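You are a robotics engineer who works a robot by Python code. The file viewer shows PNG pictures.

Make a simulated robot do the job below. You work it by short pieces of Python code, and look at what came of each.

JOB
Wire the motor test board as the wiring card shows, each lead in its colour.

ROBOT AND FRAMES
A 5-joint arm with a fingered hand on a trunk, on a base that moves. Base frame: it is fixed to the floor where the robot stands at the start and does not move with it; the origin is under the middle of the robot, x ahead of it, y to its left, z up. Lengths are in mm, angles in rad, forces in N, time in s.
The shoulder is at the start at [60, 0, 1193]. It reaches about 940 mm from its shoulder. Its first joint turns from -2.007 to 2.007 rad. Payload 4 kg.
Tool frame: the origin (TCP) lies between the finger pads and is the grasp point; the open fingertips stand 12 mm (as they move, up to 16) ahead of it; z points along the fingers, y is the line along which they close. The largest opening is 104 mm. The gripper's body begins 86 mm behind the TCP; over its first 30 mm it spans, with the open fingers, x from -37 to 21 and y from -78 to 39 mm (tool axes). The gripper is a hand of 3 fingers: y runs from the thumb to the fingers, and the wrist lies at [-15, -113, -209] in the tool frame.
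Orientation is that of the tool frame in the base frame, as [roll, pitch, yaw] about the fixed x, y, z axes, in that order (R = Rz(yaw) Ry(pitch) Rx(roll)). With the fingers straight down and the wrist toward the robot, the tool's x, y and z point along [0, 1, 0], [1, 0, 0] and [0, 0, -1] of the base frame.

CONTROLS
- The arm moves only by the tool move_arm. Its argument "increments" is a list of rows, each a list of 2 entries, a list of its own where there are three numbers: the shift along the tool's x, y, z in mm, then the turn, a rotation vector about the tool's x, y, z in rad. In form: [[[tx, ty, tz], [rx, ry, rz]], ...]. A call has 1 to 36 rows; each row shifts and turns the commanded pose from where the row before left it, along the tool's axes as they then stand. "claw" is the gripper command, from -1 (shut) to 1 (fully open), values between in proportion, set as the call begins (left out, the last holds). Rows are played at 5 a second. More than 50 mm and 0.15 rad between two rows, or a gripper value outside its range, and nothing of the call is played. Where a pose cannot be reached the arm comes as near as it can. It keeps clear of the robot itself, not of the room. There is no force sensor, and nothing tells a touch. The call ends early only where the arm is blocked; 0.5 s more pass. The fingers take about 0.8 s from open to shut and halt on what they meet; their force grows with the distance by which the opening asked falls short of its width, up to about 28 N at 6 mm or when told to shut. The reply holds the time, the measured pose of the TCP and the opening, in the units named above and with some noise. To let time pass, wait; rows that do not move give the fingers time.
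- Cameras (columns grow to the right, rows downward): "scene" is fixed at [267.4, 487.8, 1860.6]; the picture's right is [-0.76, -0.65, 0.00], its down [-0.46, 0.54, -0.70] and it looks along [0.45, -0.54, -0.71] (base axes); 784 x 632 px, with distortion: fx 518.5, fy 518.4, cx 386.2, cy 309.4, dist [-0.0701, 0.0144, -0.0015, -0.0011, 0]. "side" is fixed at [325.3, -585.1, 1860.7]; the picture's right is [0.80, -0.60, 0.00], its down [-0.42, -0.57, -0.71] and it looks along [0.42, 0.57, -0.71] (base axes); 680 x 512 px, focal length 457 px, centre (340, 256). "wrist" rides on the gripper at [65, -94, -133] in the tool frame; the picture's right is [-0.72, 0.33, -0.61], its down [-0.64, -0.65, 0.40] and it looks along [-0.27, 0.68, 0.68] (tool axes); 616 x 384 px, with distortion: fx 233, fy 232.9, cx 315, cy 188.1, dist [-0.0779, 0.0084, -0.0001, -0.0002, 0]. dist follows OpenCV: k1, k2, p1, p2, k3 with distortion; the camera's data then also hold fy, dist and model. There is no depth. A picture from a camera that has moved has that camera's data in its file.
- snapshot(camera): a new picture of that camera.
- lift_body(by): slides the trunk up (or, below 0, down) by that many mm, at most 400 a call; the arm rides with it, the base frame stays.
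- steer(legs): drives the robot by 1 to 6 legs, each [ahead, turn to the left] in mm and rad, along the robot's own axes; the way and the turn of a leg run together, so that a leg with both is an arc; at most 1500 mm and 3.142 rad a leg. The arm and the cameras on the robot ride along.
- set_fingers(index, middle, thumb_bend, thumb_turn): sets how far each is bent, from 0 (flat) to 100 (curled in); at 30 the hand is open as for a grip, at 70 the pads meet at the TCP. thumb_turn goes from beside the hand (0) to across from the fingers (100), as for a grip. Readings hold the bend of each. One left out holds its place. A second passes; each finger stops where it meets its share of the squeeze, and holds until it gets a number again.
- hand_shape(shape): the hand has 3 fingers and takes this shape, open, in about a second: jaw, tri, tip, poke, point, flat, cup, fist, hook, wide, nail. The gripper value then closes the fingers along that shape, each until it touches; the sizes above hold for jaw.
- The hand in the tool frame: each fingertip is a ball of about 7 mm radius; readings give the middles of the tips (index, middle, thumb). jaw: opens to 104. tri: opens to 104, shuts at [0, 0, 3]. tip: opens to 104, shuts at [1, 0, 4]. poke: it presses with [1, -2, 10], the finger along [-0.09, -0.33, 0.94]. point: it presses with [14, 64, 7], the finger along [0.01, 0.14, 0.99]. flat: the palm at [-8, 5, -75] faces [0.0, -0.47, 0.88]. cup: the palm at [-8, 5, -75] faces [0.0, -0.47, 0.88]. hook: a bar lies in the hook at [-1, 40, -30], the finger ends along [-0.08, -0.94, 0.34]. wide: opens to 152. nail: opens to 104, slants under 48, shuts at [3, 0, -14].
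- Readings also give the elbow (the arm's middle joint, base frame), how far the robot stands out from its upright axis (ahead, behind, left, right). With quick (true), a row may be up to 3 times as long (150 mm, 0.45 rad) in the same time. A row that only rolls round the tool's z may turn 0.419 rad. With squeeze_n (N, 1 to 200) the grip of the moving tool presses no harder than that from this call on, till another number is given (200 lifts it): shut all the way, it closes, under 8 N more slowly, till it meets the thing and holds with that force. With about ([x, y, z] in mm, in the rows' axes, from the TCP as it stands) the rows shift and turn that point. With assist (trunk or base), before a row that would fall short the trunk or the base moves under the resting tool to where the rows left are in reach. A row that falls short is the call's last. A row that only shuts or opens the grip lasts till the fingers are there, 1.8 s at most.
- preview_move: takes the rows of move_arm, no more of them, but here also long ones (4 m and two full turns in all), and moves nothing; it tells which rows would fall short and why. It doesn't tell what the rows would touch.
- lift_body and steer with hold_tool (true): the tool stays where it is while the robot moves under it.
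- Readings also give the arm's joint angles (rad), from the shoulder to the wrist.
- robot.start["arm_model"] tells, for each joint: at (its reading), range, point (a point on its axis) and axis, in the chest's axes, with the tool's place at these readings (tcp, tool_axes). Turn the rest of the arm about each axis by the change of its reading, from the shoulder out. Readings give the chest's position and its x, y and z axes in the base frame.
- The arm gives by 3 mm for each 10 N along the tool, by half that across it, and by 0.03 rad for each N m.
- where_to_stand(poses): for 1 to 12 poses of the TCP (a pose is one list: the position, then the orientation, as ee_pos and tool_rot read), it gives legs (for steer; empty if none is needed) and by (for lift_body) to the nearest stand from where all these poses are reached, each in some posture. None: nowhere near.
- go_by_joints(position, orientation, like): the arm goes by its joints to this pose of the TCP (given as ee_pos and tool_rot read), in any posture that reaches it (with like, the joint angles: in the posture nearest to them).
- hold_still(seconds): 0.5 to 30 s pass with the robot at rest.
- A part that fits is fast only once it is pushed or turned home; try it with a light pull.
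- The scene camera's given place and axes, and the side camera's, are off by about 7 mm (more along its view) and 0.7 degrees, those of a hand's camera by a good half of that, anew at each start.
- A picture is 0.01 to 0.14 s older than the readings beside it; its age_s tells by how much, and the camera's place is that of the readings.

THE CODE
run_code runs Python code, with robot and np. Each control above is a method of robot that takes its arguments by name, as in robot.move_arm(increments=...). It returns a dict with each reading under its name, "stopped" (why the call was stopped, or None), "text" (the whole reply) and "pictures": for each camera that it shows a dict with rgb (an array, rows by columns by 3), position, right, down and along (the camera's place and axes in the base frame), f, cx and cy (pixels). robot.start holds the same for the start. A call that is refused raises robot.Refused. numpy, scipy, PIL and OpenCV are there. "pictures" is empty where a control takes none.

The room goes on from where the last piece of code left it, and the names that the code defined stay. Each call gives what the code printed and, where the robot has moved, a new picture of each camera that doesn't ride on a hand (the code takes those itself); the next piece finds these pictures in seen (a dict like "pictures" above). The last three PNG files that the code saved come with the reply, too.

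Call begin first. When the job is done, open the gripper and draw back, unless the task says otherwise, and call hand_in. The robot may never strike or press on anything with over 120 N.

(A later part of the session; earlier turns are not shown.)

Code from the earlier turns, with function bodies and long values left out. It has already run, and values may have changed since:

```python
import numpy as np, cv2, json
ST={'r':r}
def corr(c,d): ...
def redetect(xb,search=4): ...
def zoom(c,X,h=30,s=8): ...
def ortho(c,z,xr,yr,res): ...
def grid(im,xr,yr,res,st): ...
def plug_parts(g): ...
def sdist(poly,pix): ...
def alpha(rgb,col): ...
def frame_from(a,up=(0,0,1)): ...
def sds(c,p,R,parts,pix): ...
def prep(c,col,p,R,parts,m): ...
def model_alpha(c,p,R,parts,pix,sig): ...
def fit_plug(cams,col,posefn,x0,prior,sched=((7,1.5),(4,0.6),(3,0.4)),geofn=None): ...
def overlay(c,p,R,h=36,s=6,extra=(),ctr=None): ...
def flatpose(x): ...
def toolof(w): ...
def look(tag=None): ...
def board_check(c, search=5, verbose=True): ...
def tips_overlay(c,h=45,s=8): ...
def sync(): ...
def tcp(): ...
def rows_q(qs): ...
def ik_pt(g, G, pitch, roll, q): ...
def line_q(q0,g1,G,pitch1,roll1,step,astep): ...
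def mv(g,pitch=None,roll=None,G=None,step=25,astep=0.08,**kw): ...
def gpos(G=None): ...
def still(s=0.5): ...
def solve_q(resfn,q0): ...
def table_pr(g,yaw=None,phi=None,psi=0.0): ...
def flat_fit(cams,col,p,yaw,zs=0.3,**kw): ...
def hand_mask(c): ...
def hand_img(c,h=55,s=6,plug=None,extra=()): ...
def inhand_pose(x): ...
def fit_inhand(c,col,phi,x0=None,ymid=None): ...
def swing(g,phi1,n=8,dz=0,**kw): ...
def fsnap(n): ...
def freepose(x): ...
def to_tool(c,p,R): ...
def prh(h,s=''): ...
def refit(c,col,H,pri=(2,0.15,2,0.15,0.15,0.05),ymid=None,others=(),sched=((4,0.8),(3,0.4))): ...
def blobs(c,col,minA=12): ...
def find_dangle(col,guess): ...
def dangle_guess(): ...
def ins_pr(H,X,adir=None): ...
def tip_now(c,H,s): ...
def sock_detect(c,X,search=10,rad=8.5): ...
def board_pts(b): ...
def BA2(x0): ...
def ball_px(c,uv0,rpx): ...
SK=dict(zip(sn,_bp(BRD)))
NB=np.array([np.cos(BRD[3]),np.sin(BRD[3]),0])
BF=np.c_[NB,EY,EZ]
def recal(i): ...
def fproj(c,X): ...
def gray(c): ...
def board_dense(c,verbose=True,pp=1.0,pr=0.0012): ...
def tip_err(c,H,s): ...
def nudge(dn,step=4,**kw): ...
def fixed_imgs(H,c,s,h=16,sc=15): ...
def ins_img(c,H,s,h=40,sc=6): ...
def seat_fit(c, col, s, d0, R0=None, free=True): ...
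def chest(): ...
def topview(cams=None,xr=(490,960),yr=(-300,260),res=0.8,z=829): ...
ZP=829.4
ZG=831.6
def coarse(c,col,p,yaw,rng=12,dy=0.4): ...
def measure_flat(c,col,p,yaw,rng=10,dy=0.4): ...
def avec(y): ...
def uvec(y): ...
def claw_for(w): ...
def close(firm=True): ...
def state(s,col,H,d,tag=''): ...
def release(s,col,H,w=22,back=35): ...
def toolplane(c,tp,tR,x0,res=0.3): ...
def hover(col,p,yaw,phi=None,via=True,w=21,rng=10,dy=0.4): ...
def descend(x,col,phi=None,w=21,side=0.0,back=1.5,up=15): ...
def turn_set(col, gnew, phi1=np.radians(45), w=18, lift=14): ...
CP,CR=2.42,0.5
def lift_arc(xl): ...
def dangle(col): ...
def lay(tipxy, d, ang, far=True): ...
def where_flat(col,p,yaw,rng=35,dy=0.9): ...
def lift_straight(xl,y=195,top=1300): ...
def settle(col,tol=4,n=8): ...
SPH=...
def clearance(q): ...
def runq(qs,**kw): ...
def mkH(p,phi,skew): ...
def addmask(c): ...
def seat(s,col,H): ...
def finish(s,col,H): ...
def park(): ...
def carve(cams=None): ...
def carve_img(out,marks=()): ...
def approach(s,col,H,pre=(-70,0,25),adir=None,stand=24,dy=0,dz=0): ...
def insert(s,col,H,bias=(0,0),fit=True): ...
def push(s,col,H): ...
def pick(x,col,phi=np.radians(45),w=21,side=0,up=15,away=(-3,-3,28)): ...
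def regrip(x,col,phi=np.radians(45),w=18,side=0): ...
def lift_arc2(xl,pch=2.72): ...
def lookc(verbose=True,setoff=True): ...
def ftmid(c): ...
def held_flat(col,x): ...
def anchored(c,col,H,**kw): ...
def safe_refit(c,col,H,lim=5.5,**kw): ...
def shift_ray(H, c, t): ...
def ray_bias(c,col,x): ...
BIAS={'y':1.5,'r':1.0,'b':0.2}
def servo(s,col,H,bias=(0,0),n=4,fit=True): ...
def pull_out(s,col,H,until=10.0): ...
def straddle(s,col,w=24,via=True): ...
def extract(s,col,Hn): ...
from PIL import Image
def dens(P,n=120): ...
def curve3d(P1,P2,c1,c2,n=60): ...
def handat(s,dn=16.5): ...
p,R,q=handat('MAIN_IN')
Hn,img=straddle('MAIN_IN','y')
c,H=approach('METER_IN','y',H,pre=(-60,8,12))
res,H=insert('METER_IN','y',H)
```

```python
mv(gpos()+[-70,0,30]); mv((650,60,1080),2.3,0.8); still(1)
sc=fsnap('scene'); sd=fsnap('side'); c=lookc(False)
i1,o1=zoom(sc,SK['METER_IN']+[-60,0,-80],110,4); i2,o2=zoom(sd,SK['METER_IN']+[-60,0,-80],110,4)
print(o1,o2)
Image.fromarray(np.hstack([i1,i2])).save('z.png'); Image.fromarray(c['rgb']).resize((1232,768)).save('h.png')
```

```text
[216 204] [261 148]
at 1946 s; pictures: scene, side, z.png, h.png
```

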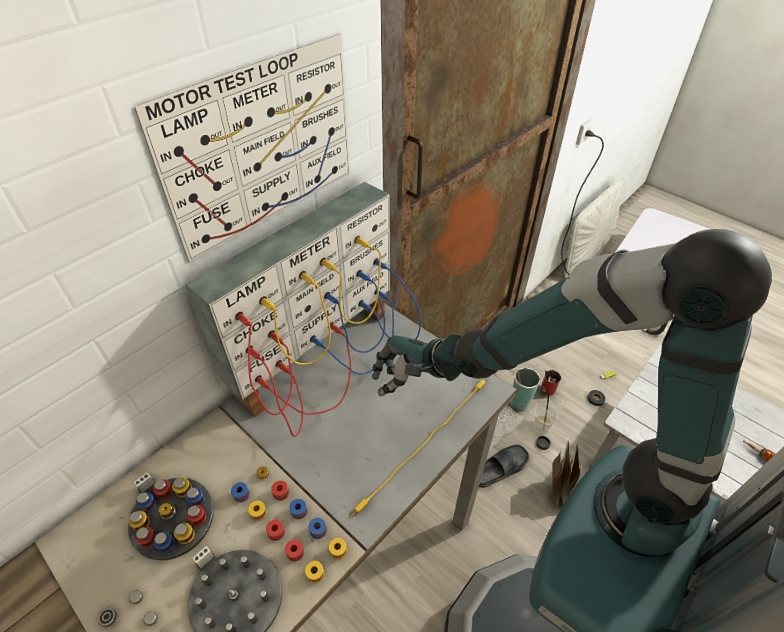

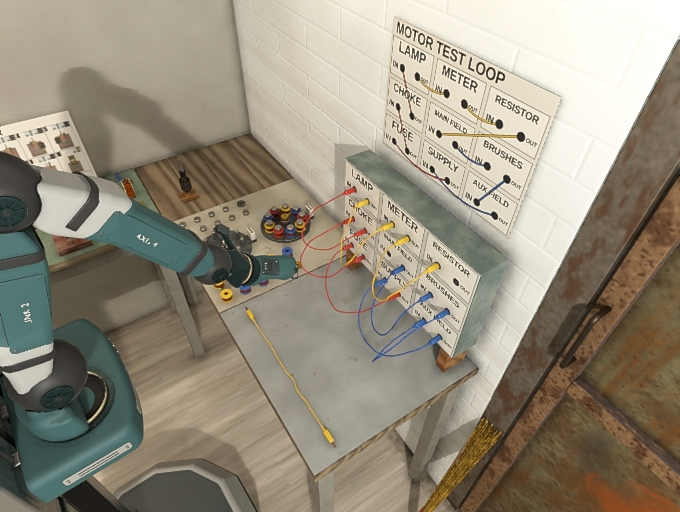

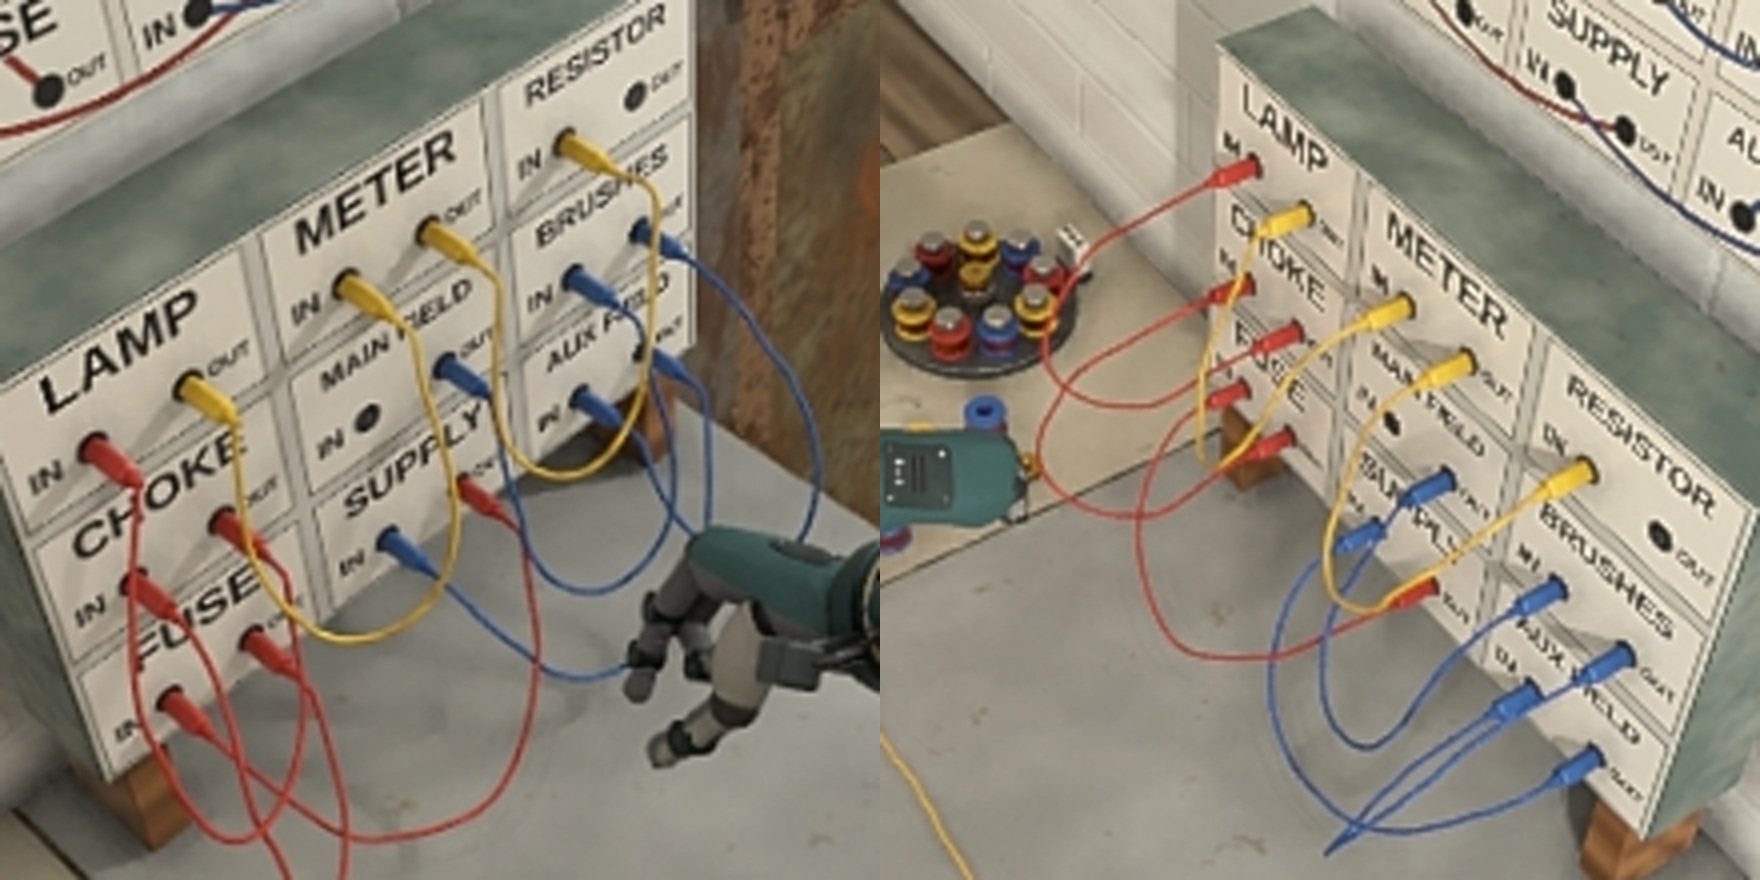

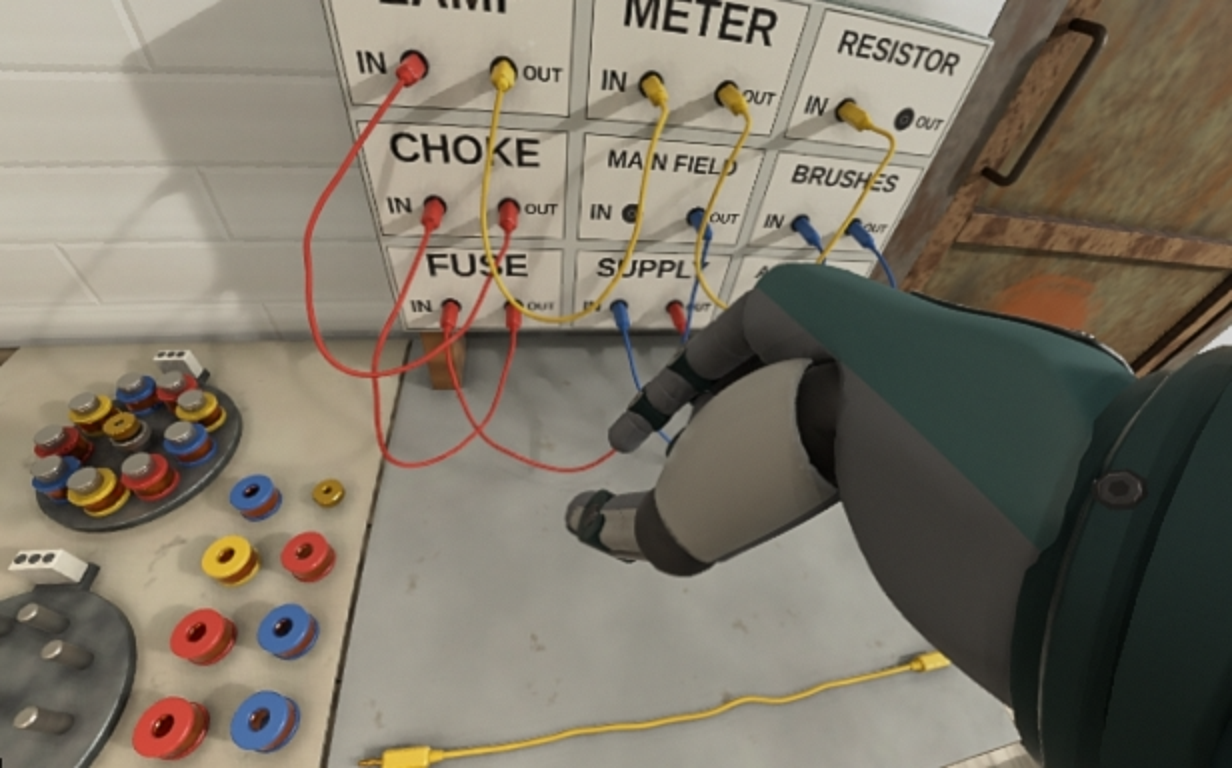

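```python
P1=np.array([(392,315),(412,338),(428,400),(445,455),(456,510),(450,570),(420,615),(360,640),(310,625),(265,580),(245,530),(238,470),(237,420)])/4+o1-0.5
P2=(np.array([(1366,322),(1335,343),(1305,372),(1275,412),(1248,445),(1225,463),(1207,460),(1200,420),(1205,370),(1222,320),(1242,270),(1257,232)])-[880,0])/4+o2-0.5
LY2=curve3d(P1,P2,sc,sd); print(((LY2[::3]-SK['MAIN_IN'])@BF).round(0))
P1=np.array([(472,258),(495,285),(499,340),(500,400),(512,445),(540,470),(580,476),(615,450),(638,400),(650,340),(655,280),(657,220),(652,188),(632,173),(610,165)])/4+o1-0.5
P2=(np.array([(1420,380),(1385,403),(1355,435),(1337,490),(1328,545),(1335,588),(1355,608),(1385,605),(1420,585),(1460,555),(1505,520),(1540,495)])-[880,0])/4+o2-0.5
LY=curve3d(P1,P2,sc,sd); print(((LY[:30:3]-SK['MAIN_IN'])@BF).round(0))
p,R,q=handat('MAIN_IN'); Xs=p+SPH[:,:3]@R.T; print(np.c_[(Xs-SK['MAIN_IN'])@BF,SPH[:,3]].round(0))
dd_=np.linalg.norm(LY2[:,None]-Xs[None],axis=2)-SPH[:,3]; print(dd_.min(1)[::3].round(0),dd_.argmin(1)[::3])
```

```text
[[ -33.   -1.  100.]
 [ -53.    1.   93.]
 [ -63.    5.   80.]
 [ -71.   10.   65.]
 [ -79.   13.   49.]
 [ -89.   16.   33.]
 [ -96.   20.   17.]
 [-101.   27.    0.]
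 [-108.   39.  -11.]
 [-107.   54.  -21.]
 [ -99.   66.  -37.]
 [ -92.   82.  -41.]
 [ -82.   96.  -36.]
 [ -73.  107.  -21.]
 [ -64.  114.   -4.]
 [ -56.  117.   13.]
 [ -49.  117.   31.]
 [ -44.  114.   51.]
 [ -42.  110.   70.]
 [ -40.  105.   89.]]
[[-35. -57. 102.]
 [-53. -56.  96.]
 [-62. -50.  84.]
 [-66. -44.  67.]
 [-69. -40.  47.]
 [-70. -38.  26.]
 [-74. -39.   4.]
 [-82. -47. -15.]
 [-91. -61. -29.]
 [-94. -80. -34.]]
[[ -64.  -40.  167.   22.]
 [ -88.  -41.  160.   12.]
 [-127.  -25.  109.   38.]
 [-175.  -26.  181.   52.]
 [-114.  -21.   75.   18.]
 [ -94.  -35.   88.   18.]
 [ -90.  -54.   13.   13.]
 [ -70.  -68.   26.   13.]
 [ -49.  -34.  -12.   10.]
 [ -53.   -8.   49.   11.]
 [ -74.  -27.   60.   14.]]
[ 45.  34.  24.  18.  22.  34.  49.  66.  83.  96. 104. 117. 125. 125. 123. 119. 115. 111. 109. 109.] [9 9 9 9 9 9 9 9 9 8 8 8 9 9 9 9 9 9 9 9]
at 1946 s; pictures: none, as the robot has not moved
```

```python
pi_,ro_,ph,yw,ok=table_pr((600.5,184,ZG),yaw=1.508); print(pi_,ro_,np.degrees(ph),ok)
mv((650,150,1000),2.45,0.5)
mv((620,175,ZG+90),pi_,ro_,claw=claw_for(21))
x,c=hover('y',(600.5,184),1.508,via=False)
Image.fromarray(c['rgb']).resize((1232,768)).save('h.png')
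```

```text
2.428279658433417 0.5137233954320235 18.76302341547042 True
flat plug [599.705 185.797] yaw 86.0 score 1.38 err 0.090
fix False aligned phi 19.2 True hand yaw at 45: 65.5
at 1952 s; pictures: scene, side, h.png
```

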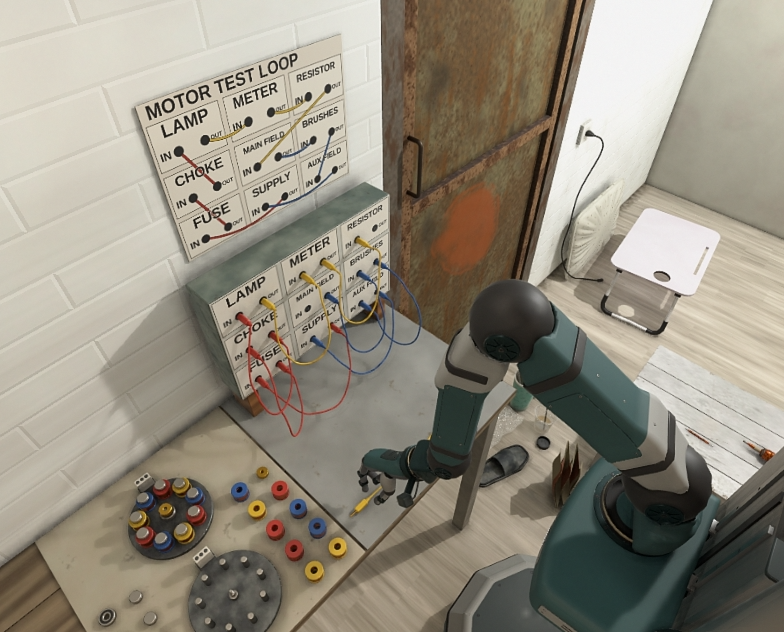

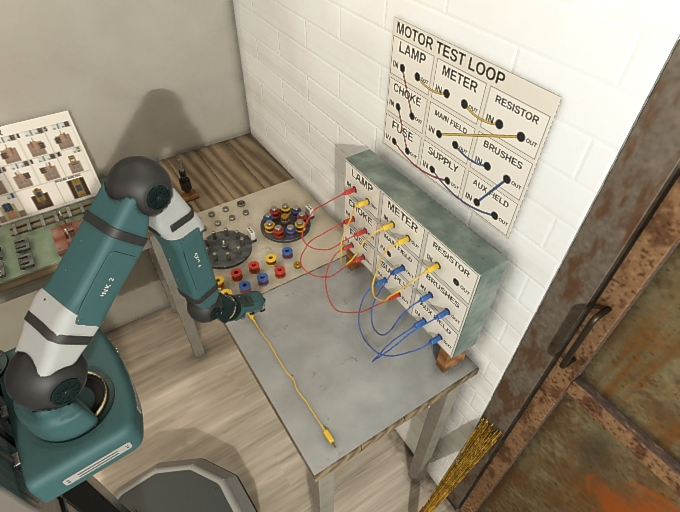

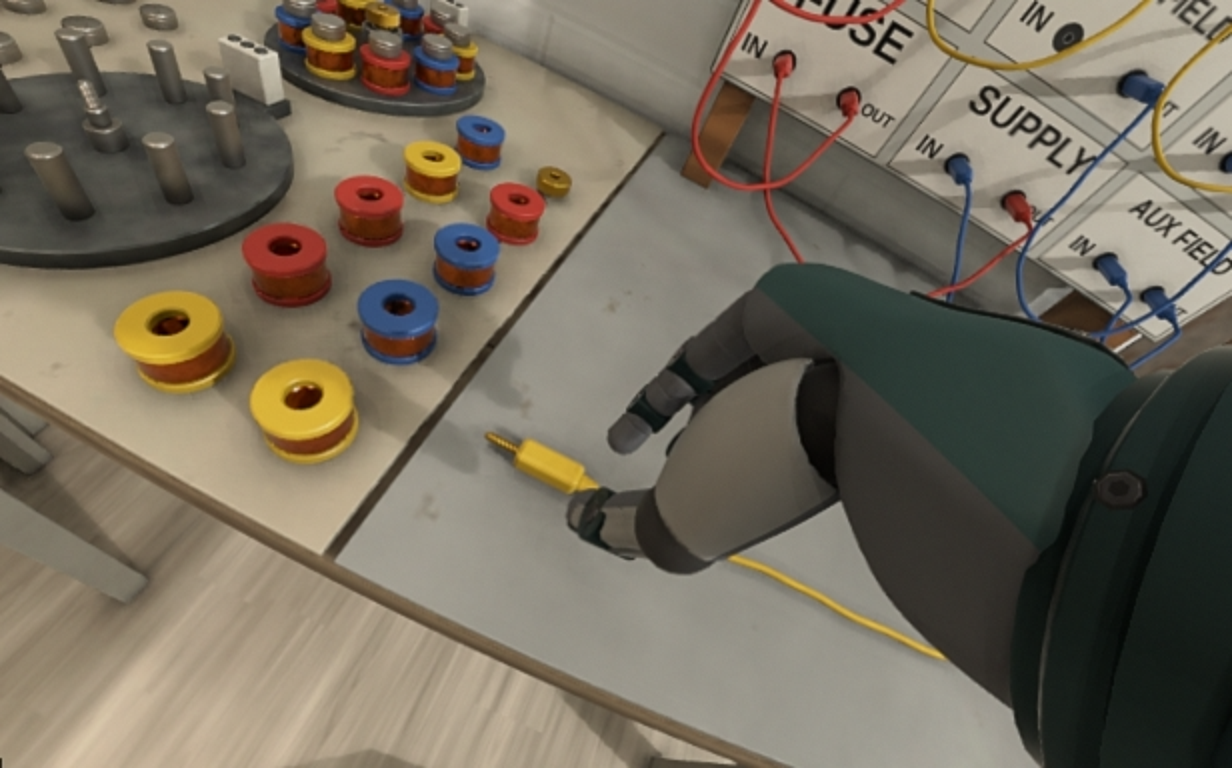

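```python
c1,h,x=descend(x,'y'); close(); 
x2,c2=turn_set('y',(652,175))
Image.fromarray(np.hstack([hand_img(c1,h=40,s=6,plug=h['world']),hand_img(c2,h=40,s=6,plug=flatpose(x2))])).save('h.png')
```

```text
down: G [599.8 182.6 833. ] target [600.1 184.4 831.6] fix False tips [-1.2 16.3  3.9] [ -0.3 -17.4   3.3] moved 1.1
  plug in tool (err 0.12) centre [0.369 0.72  7.188] phi 19.1 skew -1.4 tip [29.646 -0.055 17.35 ]
closed: width 4.4 tips [1.3 7.9 4. ] [  1.9 -12.8   3.2]
flat plug [651.044 177.28 ] yaw 67.3 score 1.25 err 0.093
hand yaw 62.4
at 1968 s; pictures: scene, side, h.png
```

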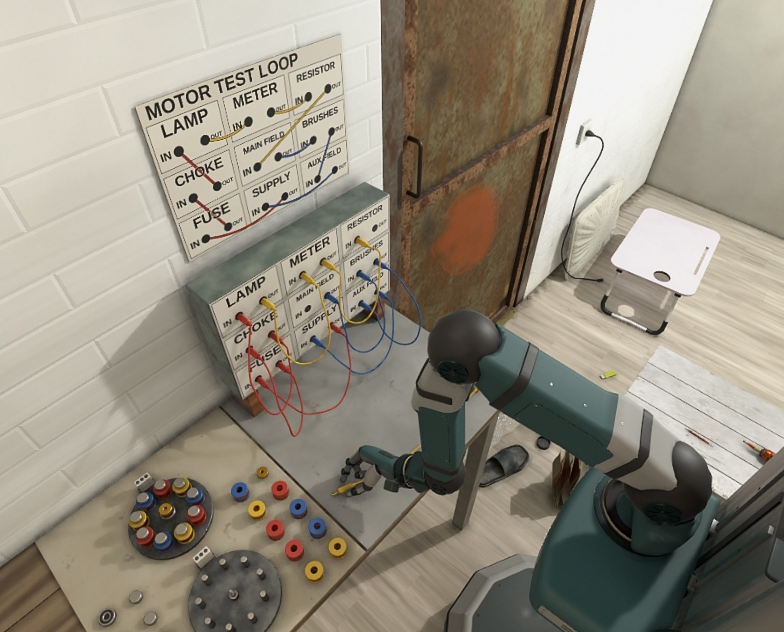

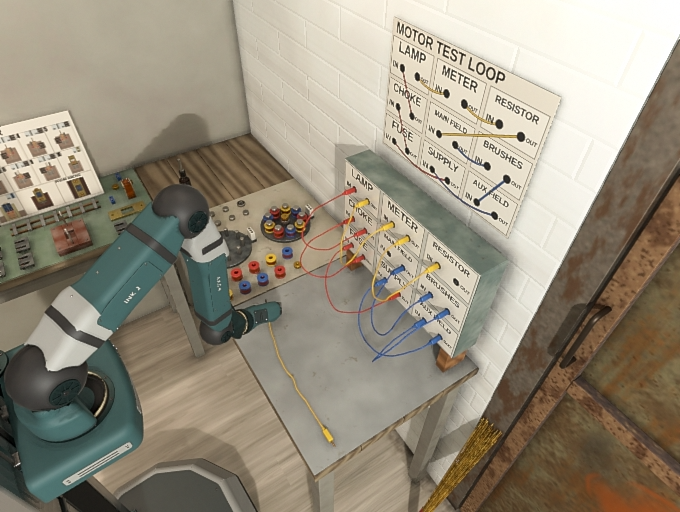

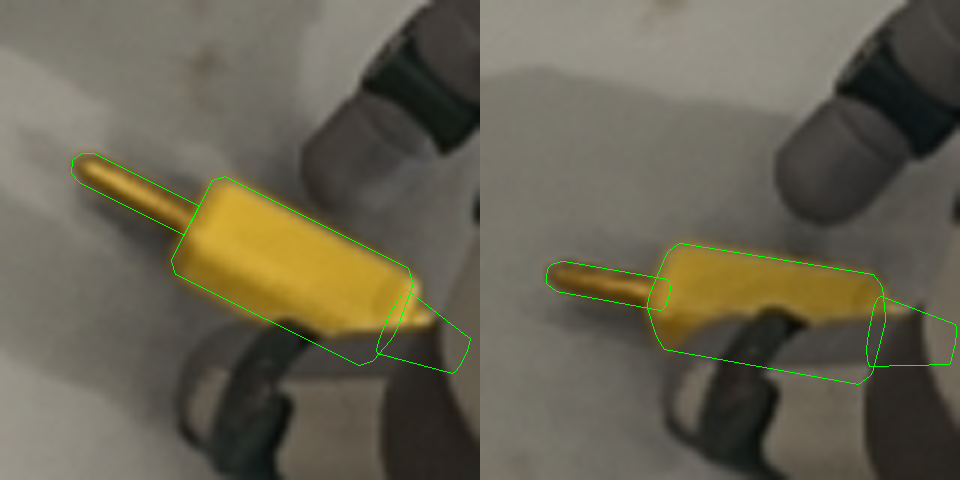

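```python
H,img=regrip(x2,'y'); Image.fromarray(img).save('h.png')
```

```text
down: G [651.9 175.4 833. ] target [650.5 175.9 831.6] fix False tips [ 0.7 15.2  3.9] [  1.2 -15.8   3.5] moved 1.2
  plug in tool (err 0.12) centre [-0.934 -0.413  7.331] phi 45.2 skew -6.1 tip [20.77  -3.72  29.218]
closed: width 7.4 tips [0.4 9.9 3.9] [  2.  -11.1   2.8]
held, flat fit (err 0.12) centre [-0.413  0.947  7.182] phi 45.2 skew -6.0 tip [21.303 -2.276 29.069]
lifted 0.083 centre [-0.225  0.945  7.7  ] phi 46.2 skew -2.5 tip [21.227 -0.42  30.037]
at 1975 s; pictures: scene, side, h.png
```

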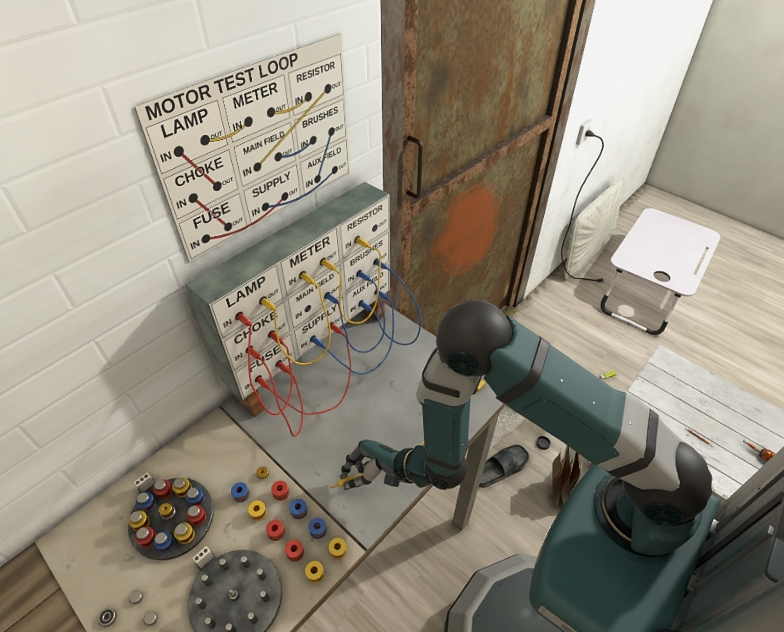

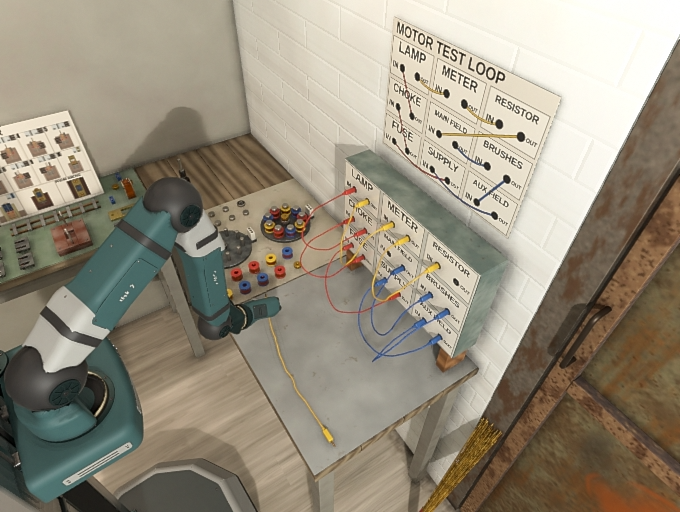

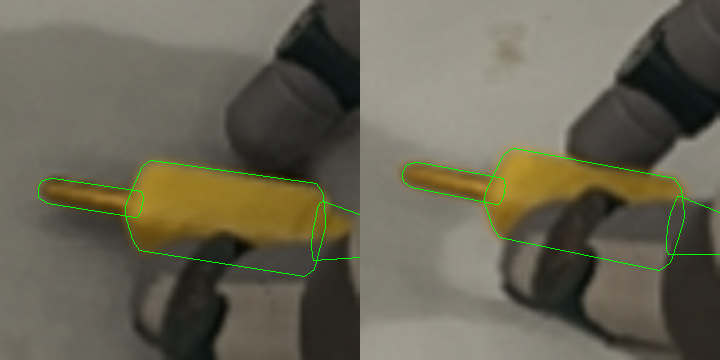

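```python
lift_arc2(600,2.7)
mv((700,140,1300),CP,CR,step=12); mv((735,200,1300),step=5)
d=settle('y')
```

```text
dangling [735.3 143.8 928.8] spread 0.0 waits 1 offset [   0.3  -56.2 -371.2]
at 2009 s; pictures: scene, side
```

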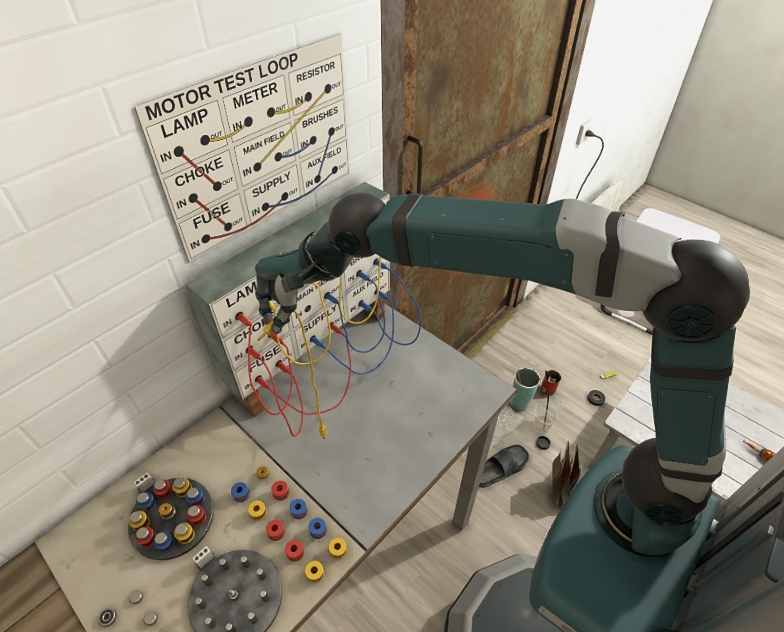

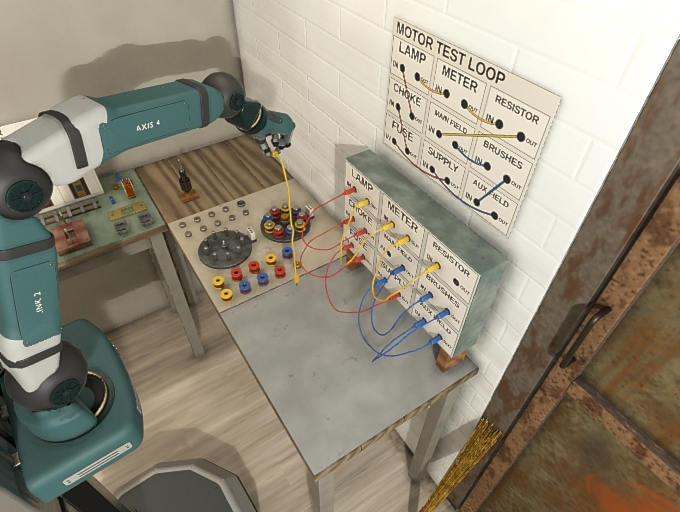

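```python
lay((735,148),d,np.radians(-122))
xB=where_flat('y',np.array([716,115,ZP]),np.radians(58))
mv((728,-22,1092),step=10); still(0.5)
pi_,ro_,ok=ins_pr(H,SK['MAIN_IN']-14*NB)
mv(SK['MAIN_IN']+BF@np.array([-120,-5,22.]),pi_,ro_,G=H['tip'],step=10,astep=0.06); still(1)
Image.fromarray(topview(xr=(600,900),yr=(-100,220),res=0.6)).save('t.png')
c=lookc(False)
Image.fromarray(c['rgb']).resize((1232,768)).save('h.png')
H=safe_refit(c,'y',H,lim=7,sched=((5,1.2),(4,0.8),(3,0.4))); print(tip_now(c,H,'MAIN_IN'),c['fix'])
Image.fromarray(hand_img(c,h=36,s=5,plug=H['world'])).save('f.png')
```

```text
scene [712. 111.] yaw 58 score 1.12
side [711. 111.] yaw 55 score 1.05
  anchor: by width -3.1, by height -1.1
refit 0.113 centre [ 0.756 -0.168  7.63 ] phi 40.9 skew 0.8 tip [24.197  0.259 27.912]
(array([-121.233,   -9.747,   25.694]), array([-6.674,  1.   ])) True
at 2034 s; pictures: scene, side, t.png, h.png, f.png
```

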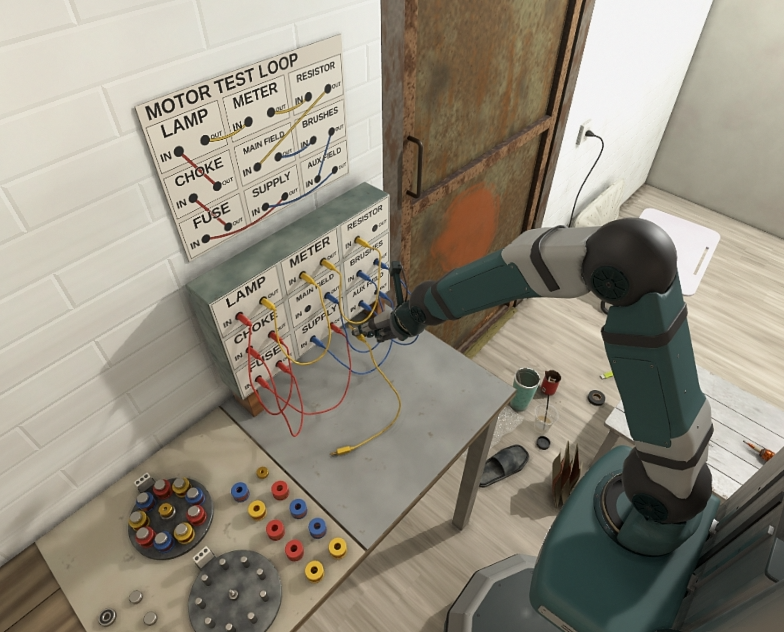

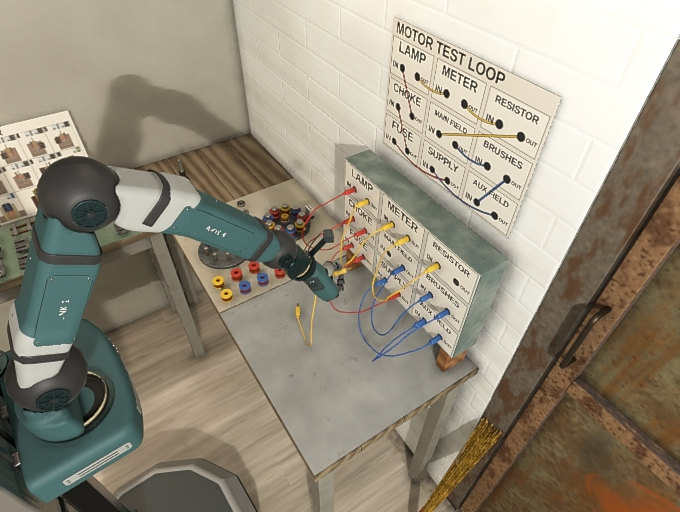

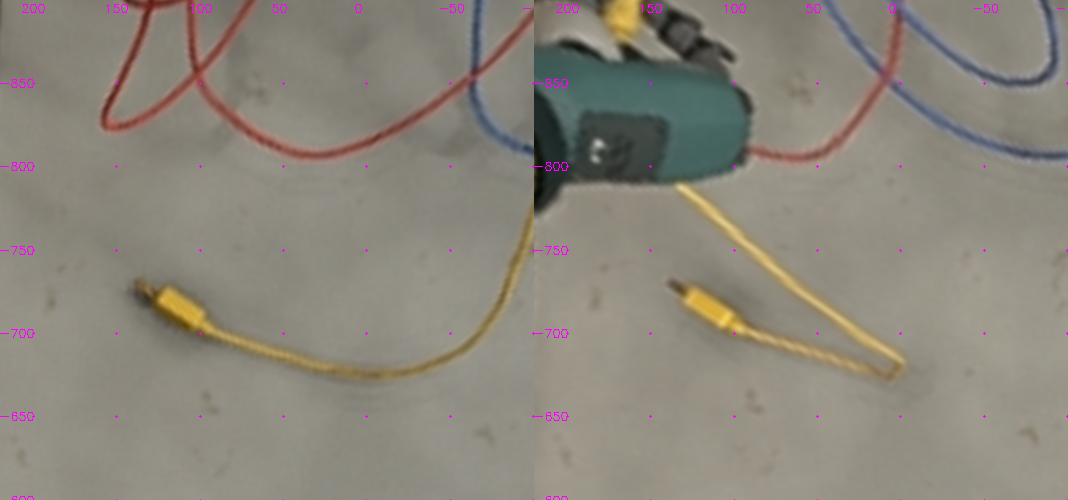

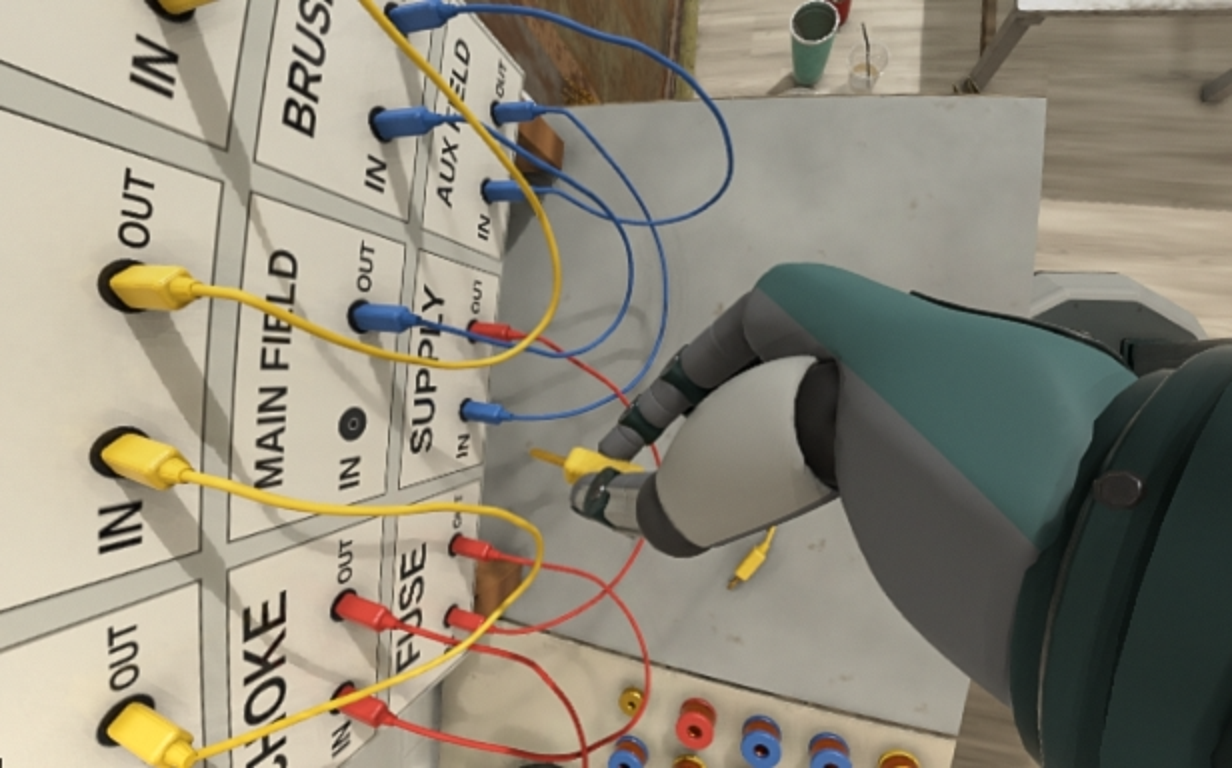

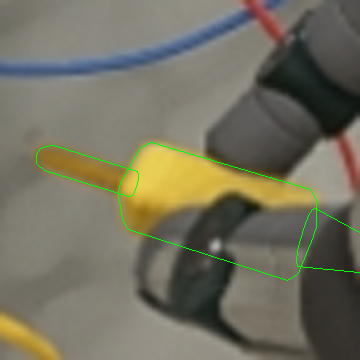

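```python
c,H=approach('MAIN_IN','y',H,pre=(-80,-3,8))
Image.fromarray(c['rgb']).resize((1232,768)).save('h.png')
```

```text
anchor: by width -0.9, by height 0.5
refit 0.126 centre [ 0.136 -0.165  7.411] phi 40.3 skew -1.7 tip [23.777 -1.104 27.441]
(array([-24.267,  -0.083,   1.389]), array([1.08 , 2.159])) True
at 2038 s; pictures: scene, side, f.png, h.png
```

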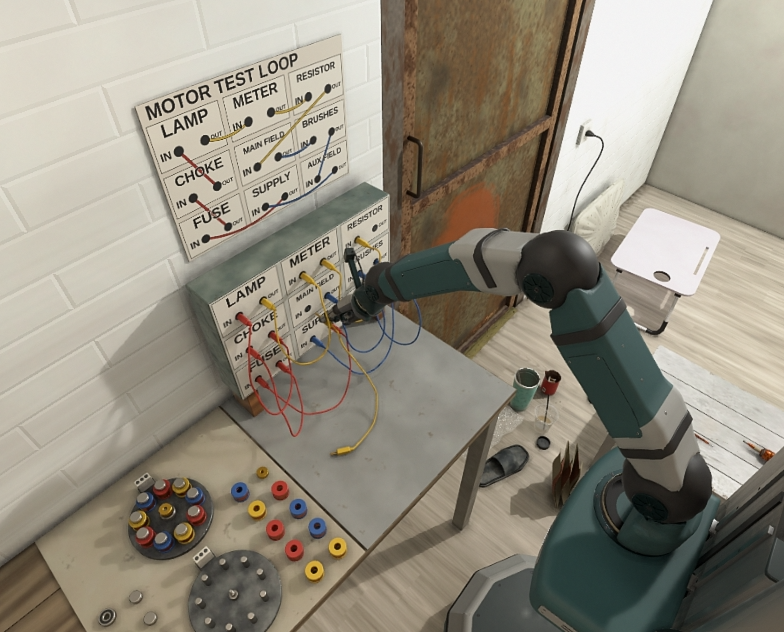

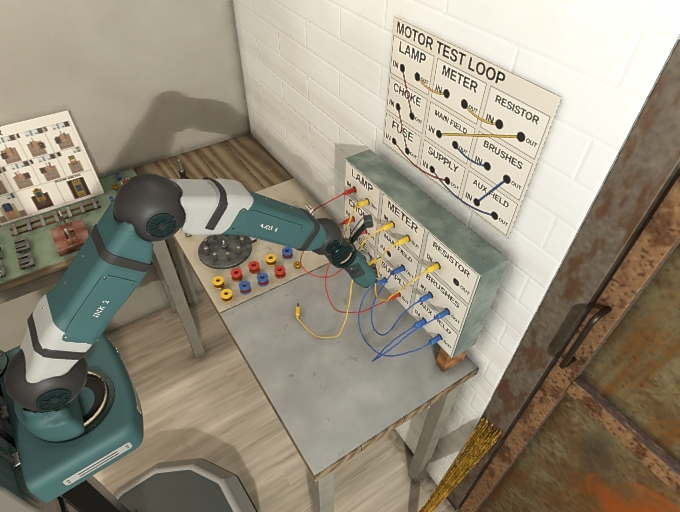

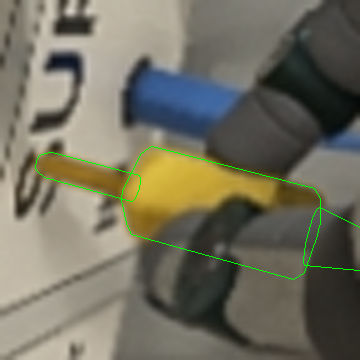

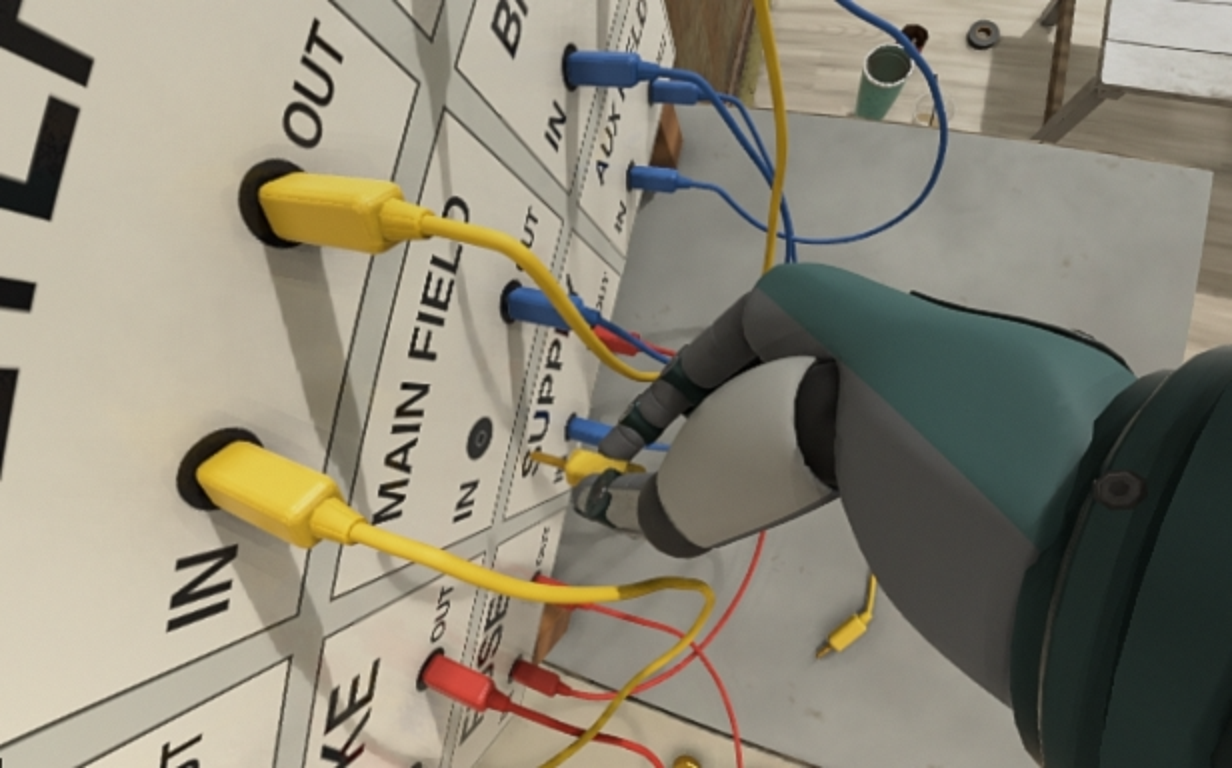

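```python
BIAS['y']=1.3
res,H=insert('MAIN_IN','y',H)
BIAS['y']=1.6
```

```text
close fit 0.104 centre [ 0.014 -0.165  7.479] phi 41.4 skew -0.9 tip [23.269 -0.665 27.972]
  change [-0.1  0.2 -0.8] px [0.5 0.2]
servo [-8.5  0.3 -0.3] [-0.2  0.2] True
servo [-5.1  0.1  1.6] [-0.2  0.2] True
servo [-3.2  0.4 -0.2] [-0.2  0.2] True
enter hand [ 3.7 -0.8 -1.1] cmd [ 4.   0.5 -0.3] w 7.7 seat: depth 3.3 side -0.2 yaw 1.2 pitch -0.1 err 0.119
push hand [ 7.5 -1.3 -1.3] cmd [ 8.   0.5 -0.6] w 5.8 seat: depth 5.3 side -0.3 yaw 2.6 pitch -0.1 err 0.108
push hand [ 9.6 -1.5 -1.7] cmd [12.5  0.5 -1. ] w 5.8 seat: depth 6.2 side -0.6 yaw 3.0 pitch -0.0 err 0.109
push hand [11.6 -1.8 -1.7] cmd [16.6  0.5 -1.2] w 5.8 seat: depth 6.9 side -0.7 yaw 3.6 pitch -0.0 err 0.111
push hand [13.3 -2.  -1.2] cmd [18.6  0.5 -1.4] w 5.7 seat: depth 7.0 side -0.6 yaw 4.0 pitch -0.1 err 0.112
slipping
RESULT MAIN_IN slipping
at 2050 s; pictures: scene, side, a.png
```

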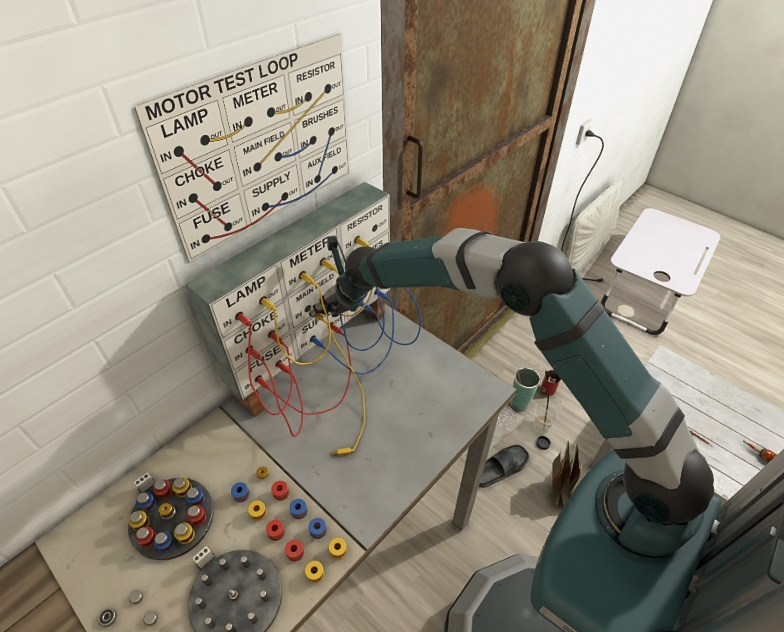

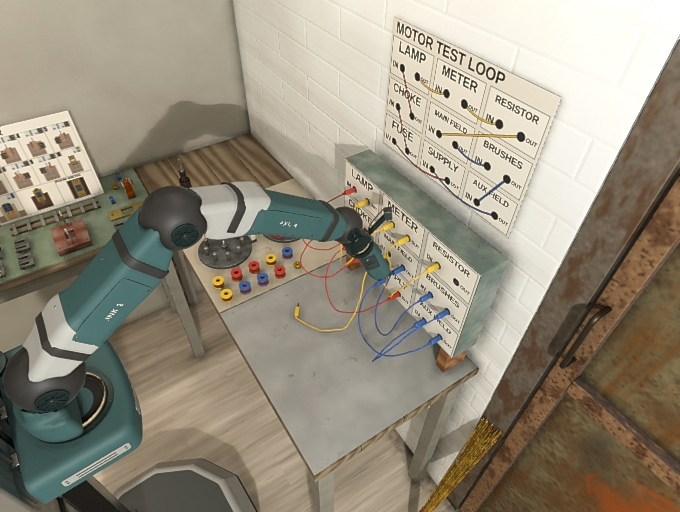

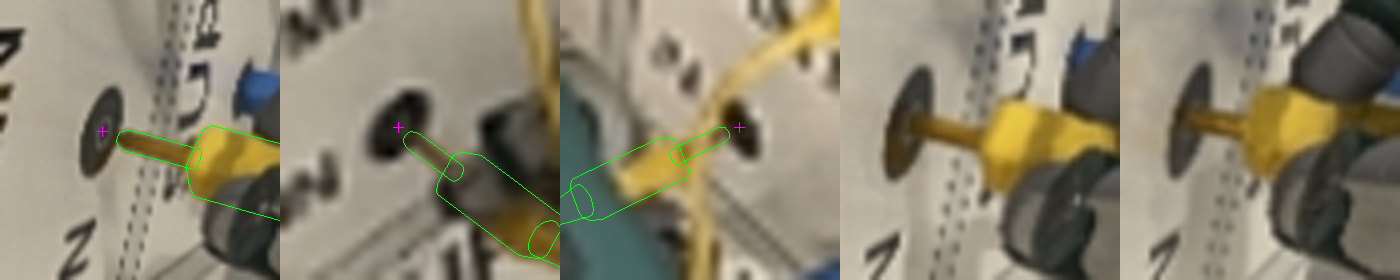

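```python
s='MAIN_IN'
nudge([-4,0,0],step=1.3); still(); c,dd_,cm,x=state(s,'y',H,7,'eased')
nudge([0,2.2,0],step=0.8); still(); c,dd_,cm,x=state(s,'y',H,7,'left')
x,W=seat_fit(c,'y',s,dd_,c['tR']@H['R'])
sc=fsnap('scene'); sd=fsnap('side')
ims=[overlay(c,*W,h=30,s=10,ctr=SK[s]-15*NB)]+[overlay(k,*W,h=15,s=20,ctr=SK[s]-15*NB) for k in (sc,sd)]
Image.fromarray(np.hstack(ims)).save('a.png'); print(ST['r']['fingertips'])
```

```text
eased hand [12.4 -1.7 -1.2] cmd [14.6  0.5 -1.4] w 5.7 seat: depth 7.0 side -0.5 yaw 3.6 pitch -0.0 err 0.117
left hand [12.2 -1.  -1.3] cmd [14.6  2.8 -1.4] w 5.7 seat: depth 7.0 side -0.5 yaw 2.8 pitch -0.0 err 0.113
seat: depth 7.0 side -0.5 yaw 2.8 pitch -0.0 err 0.113
[[1.6, 10.1, 4.3], [-8.4, -1.9, -59.0], [-4.2, -8.8, 2.2]]
at 2053 s; pictures: scene, side, a.png
```

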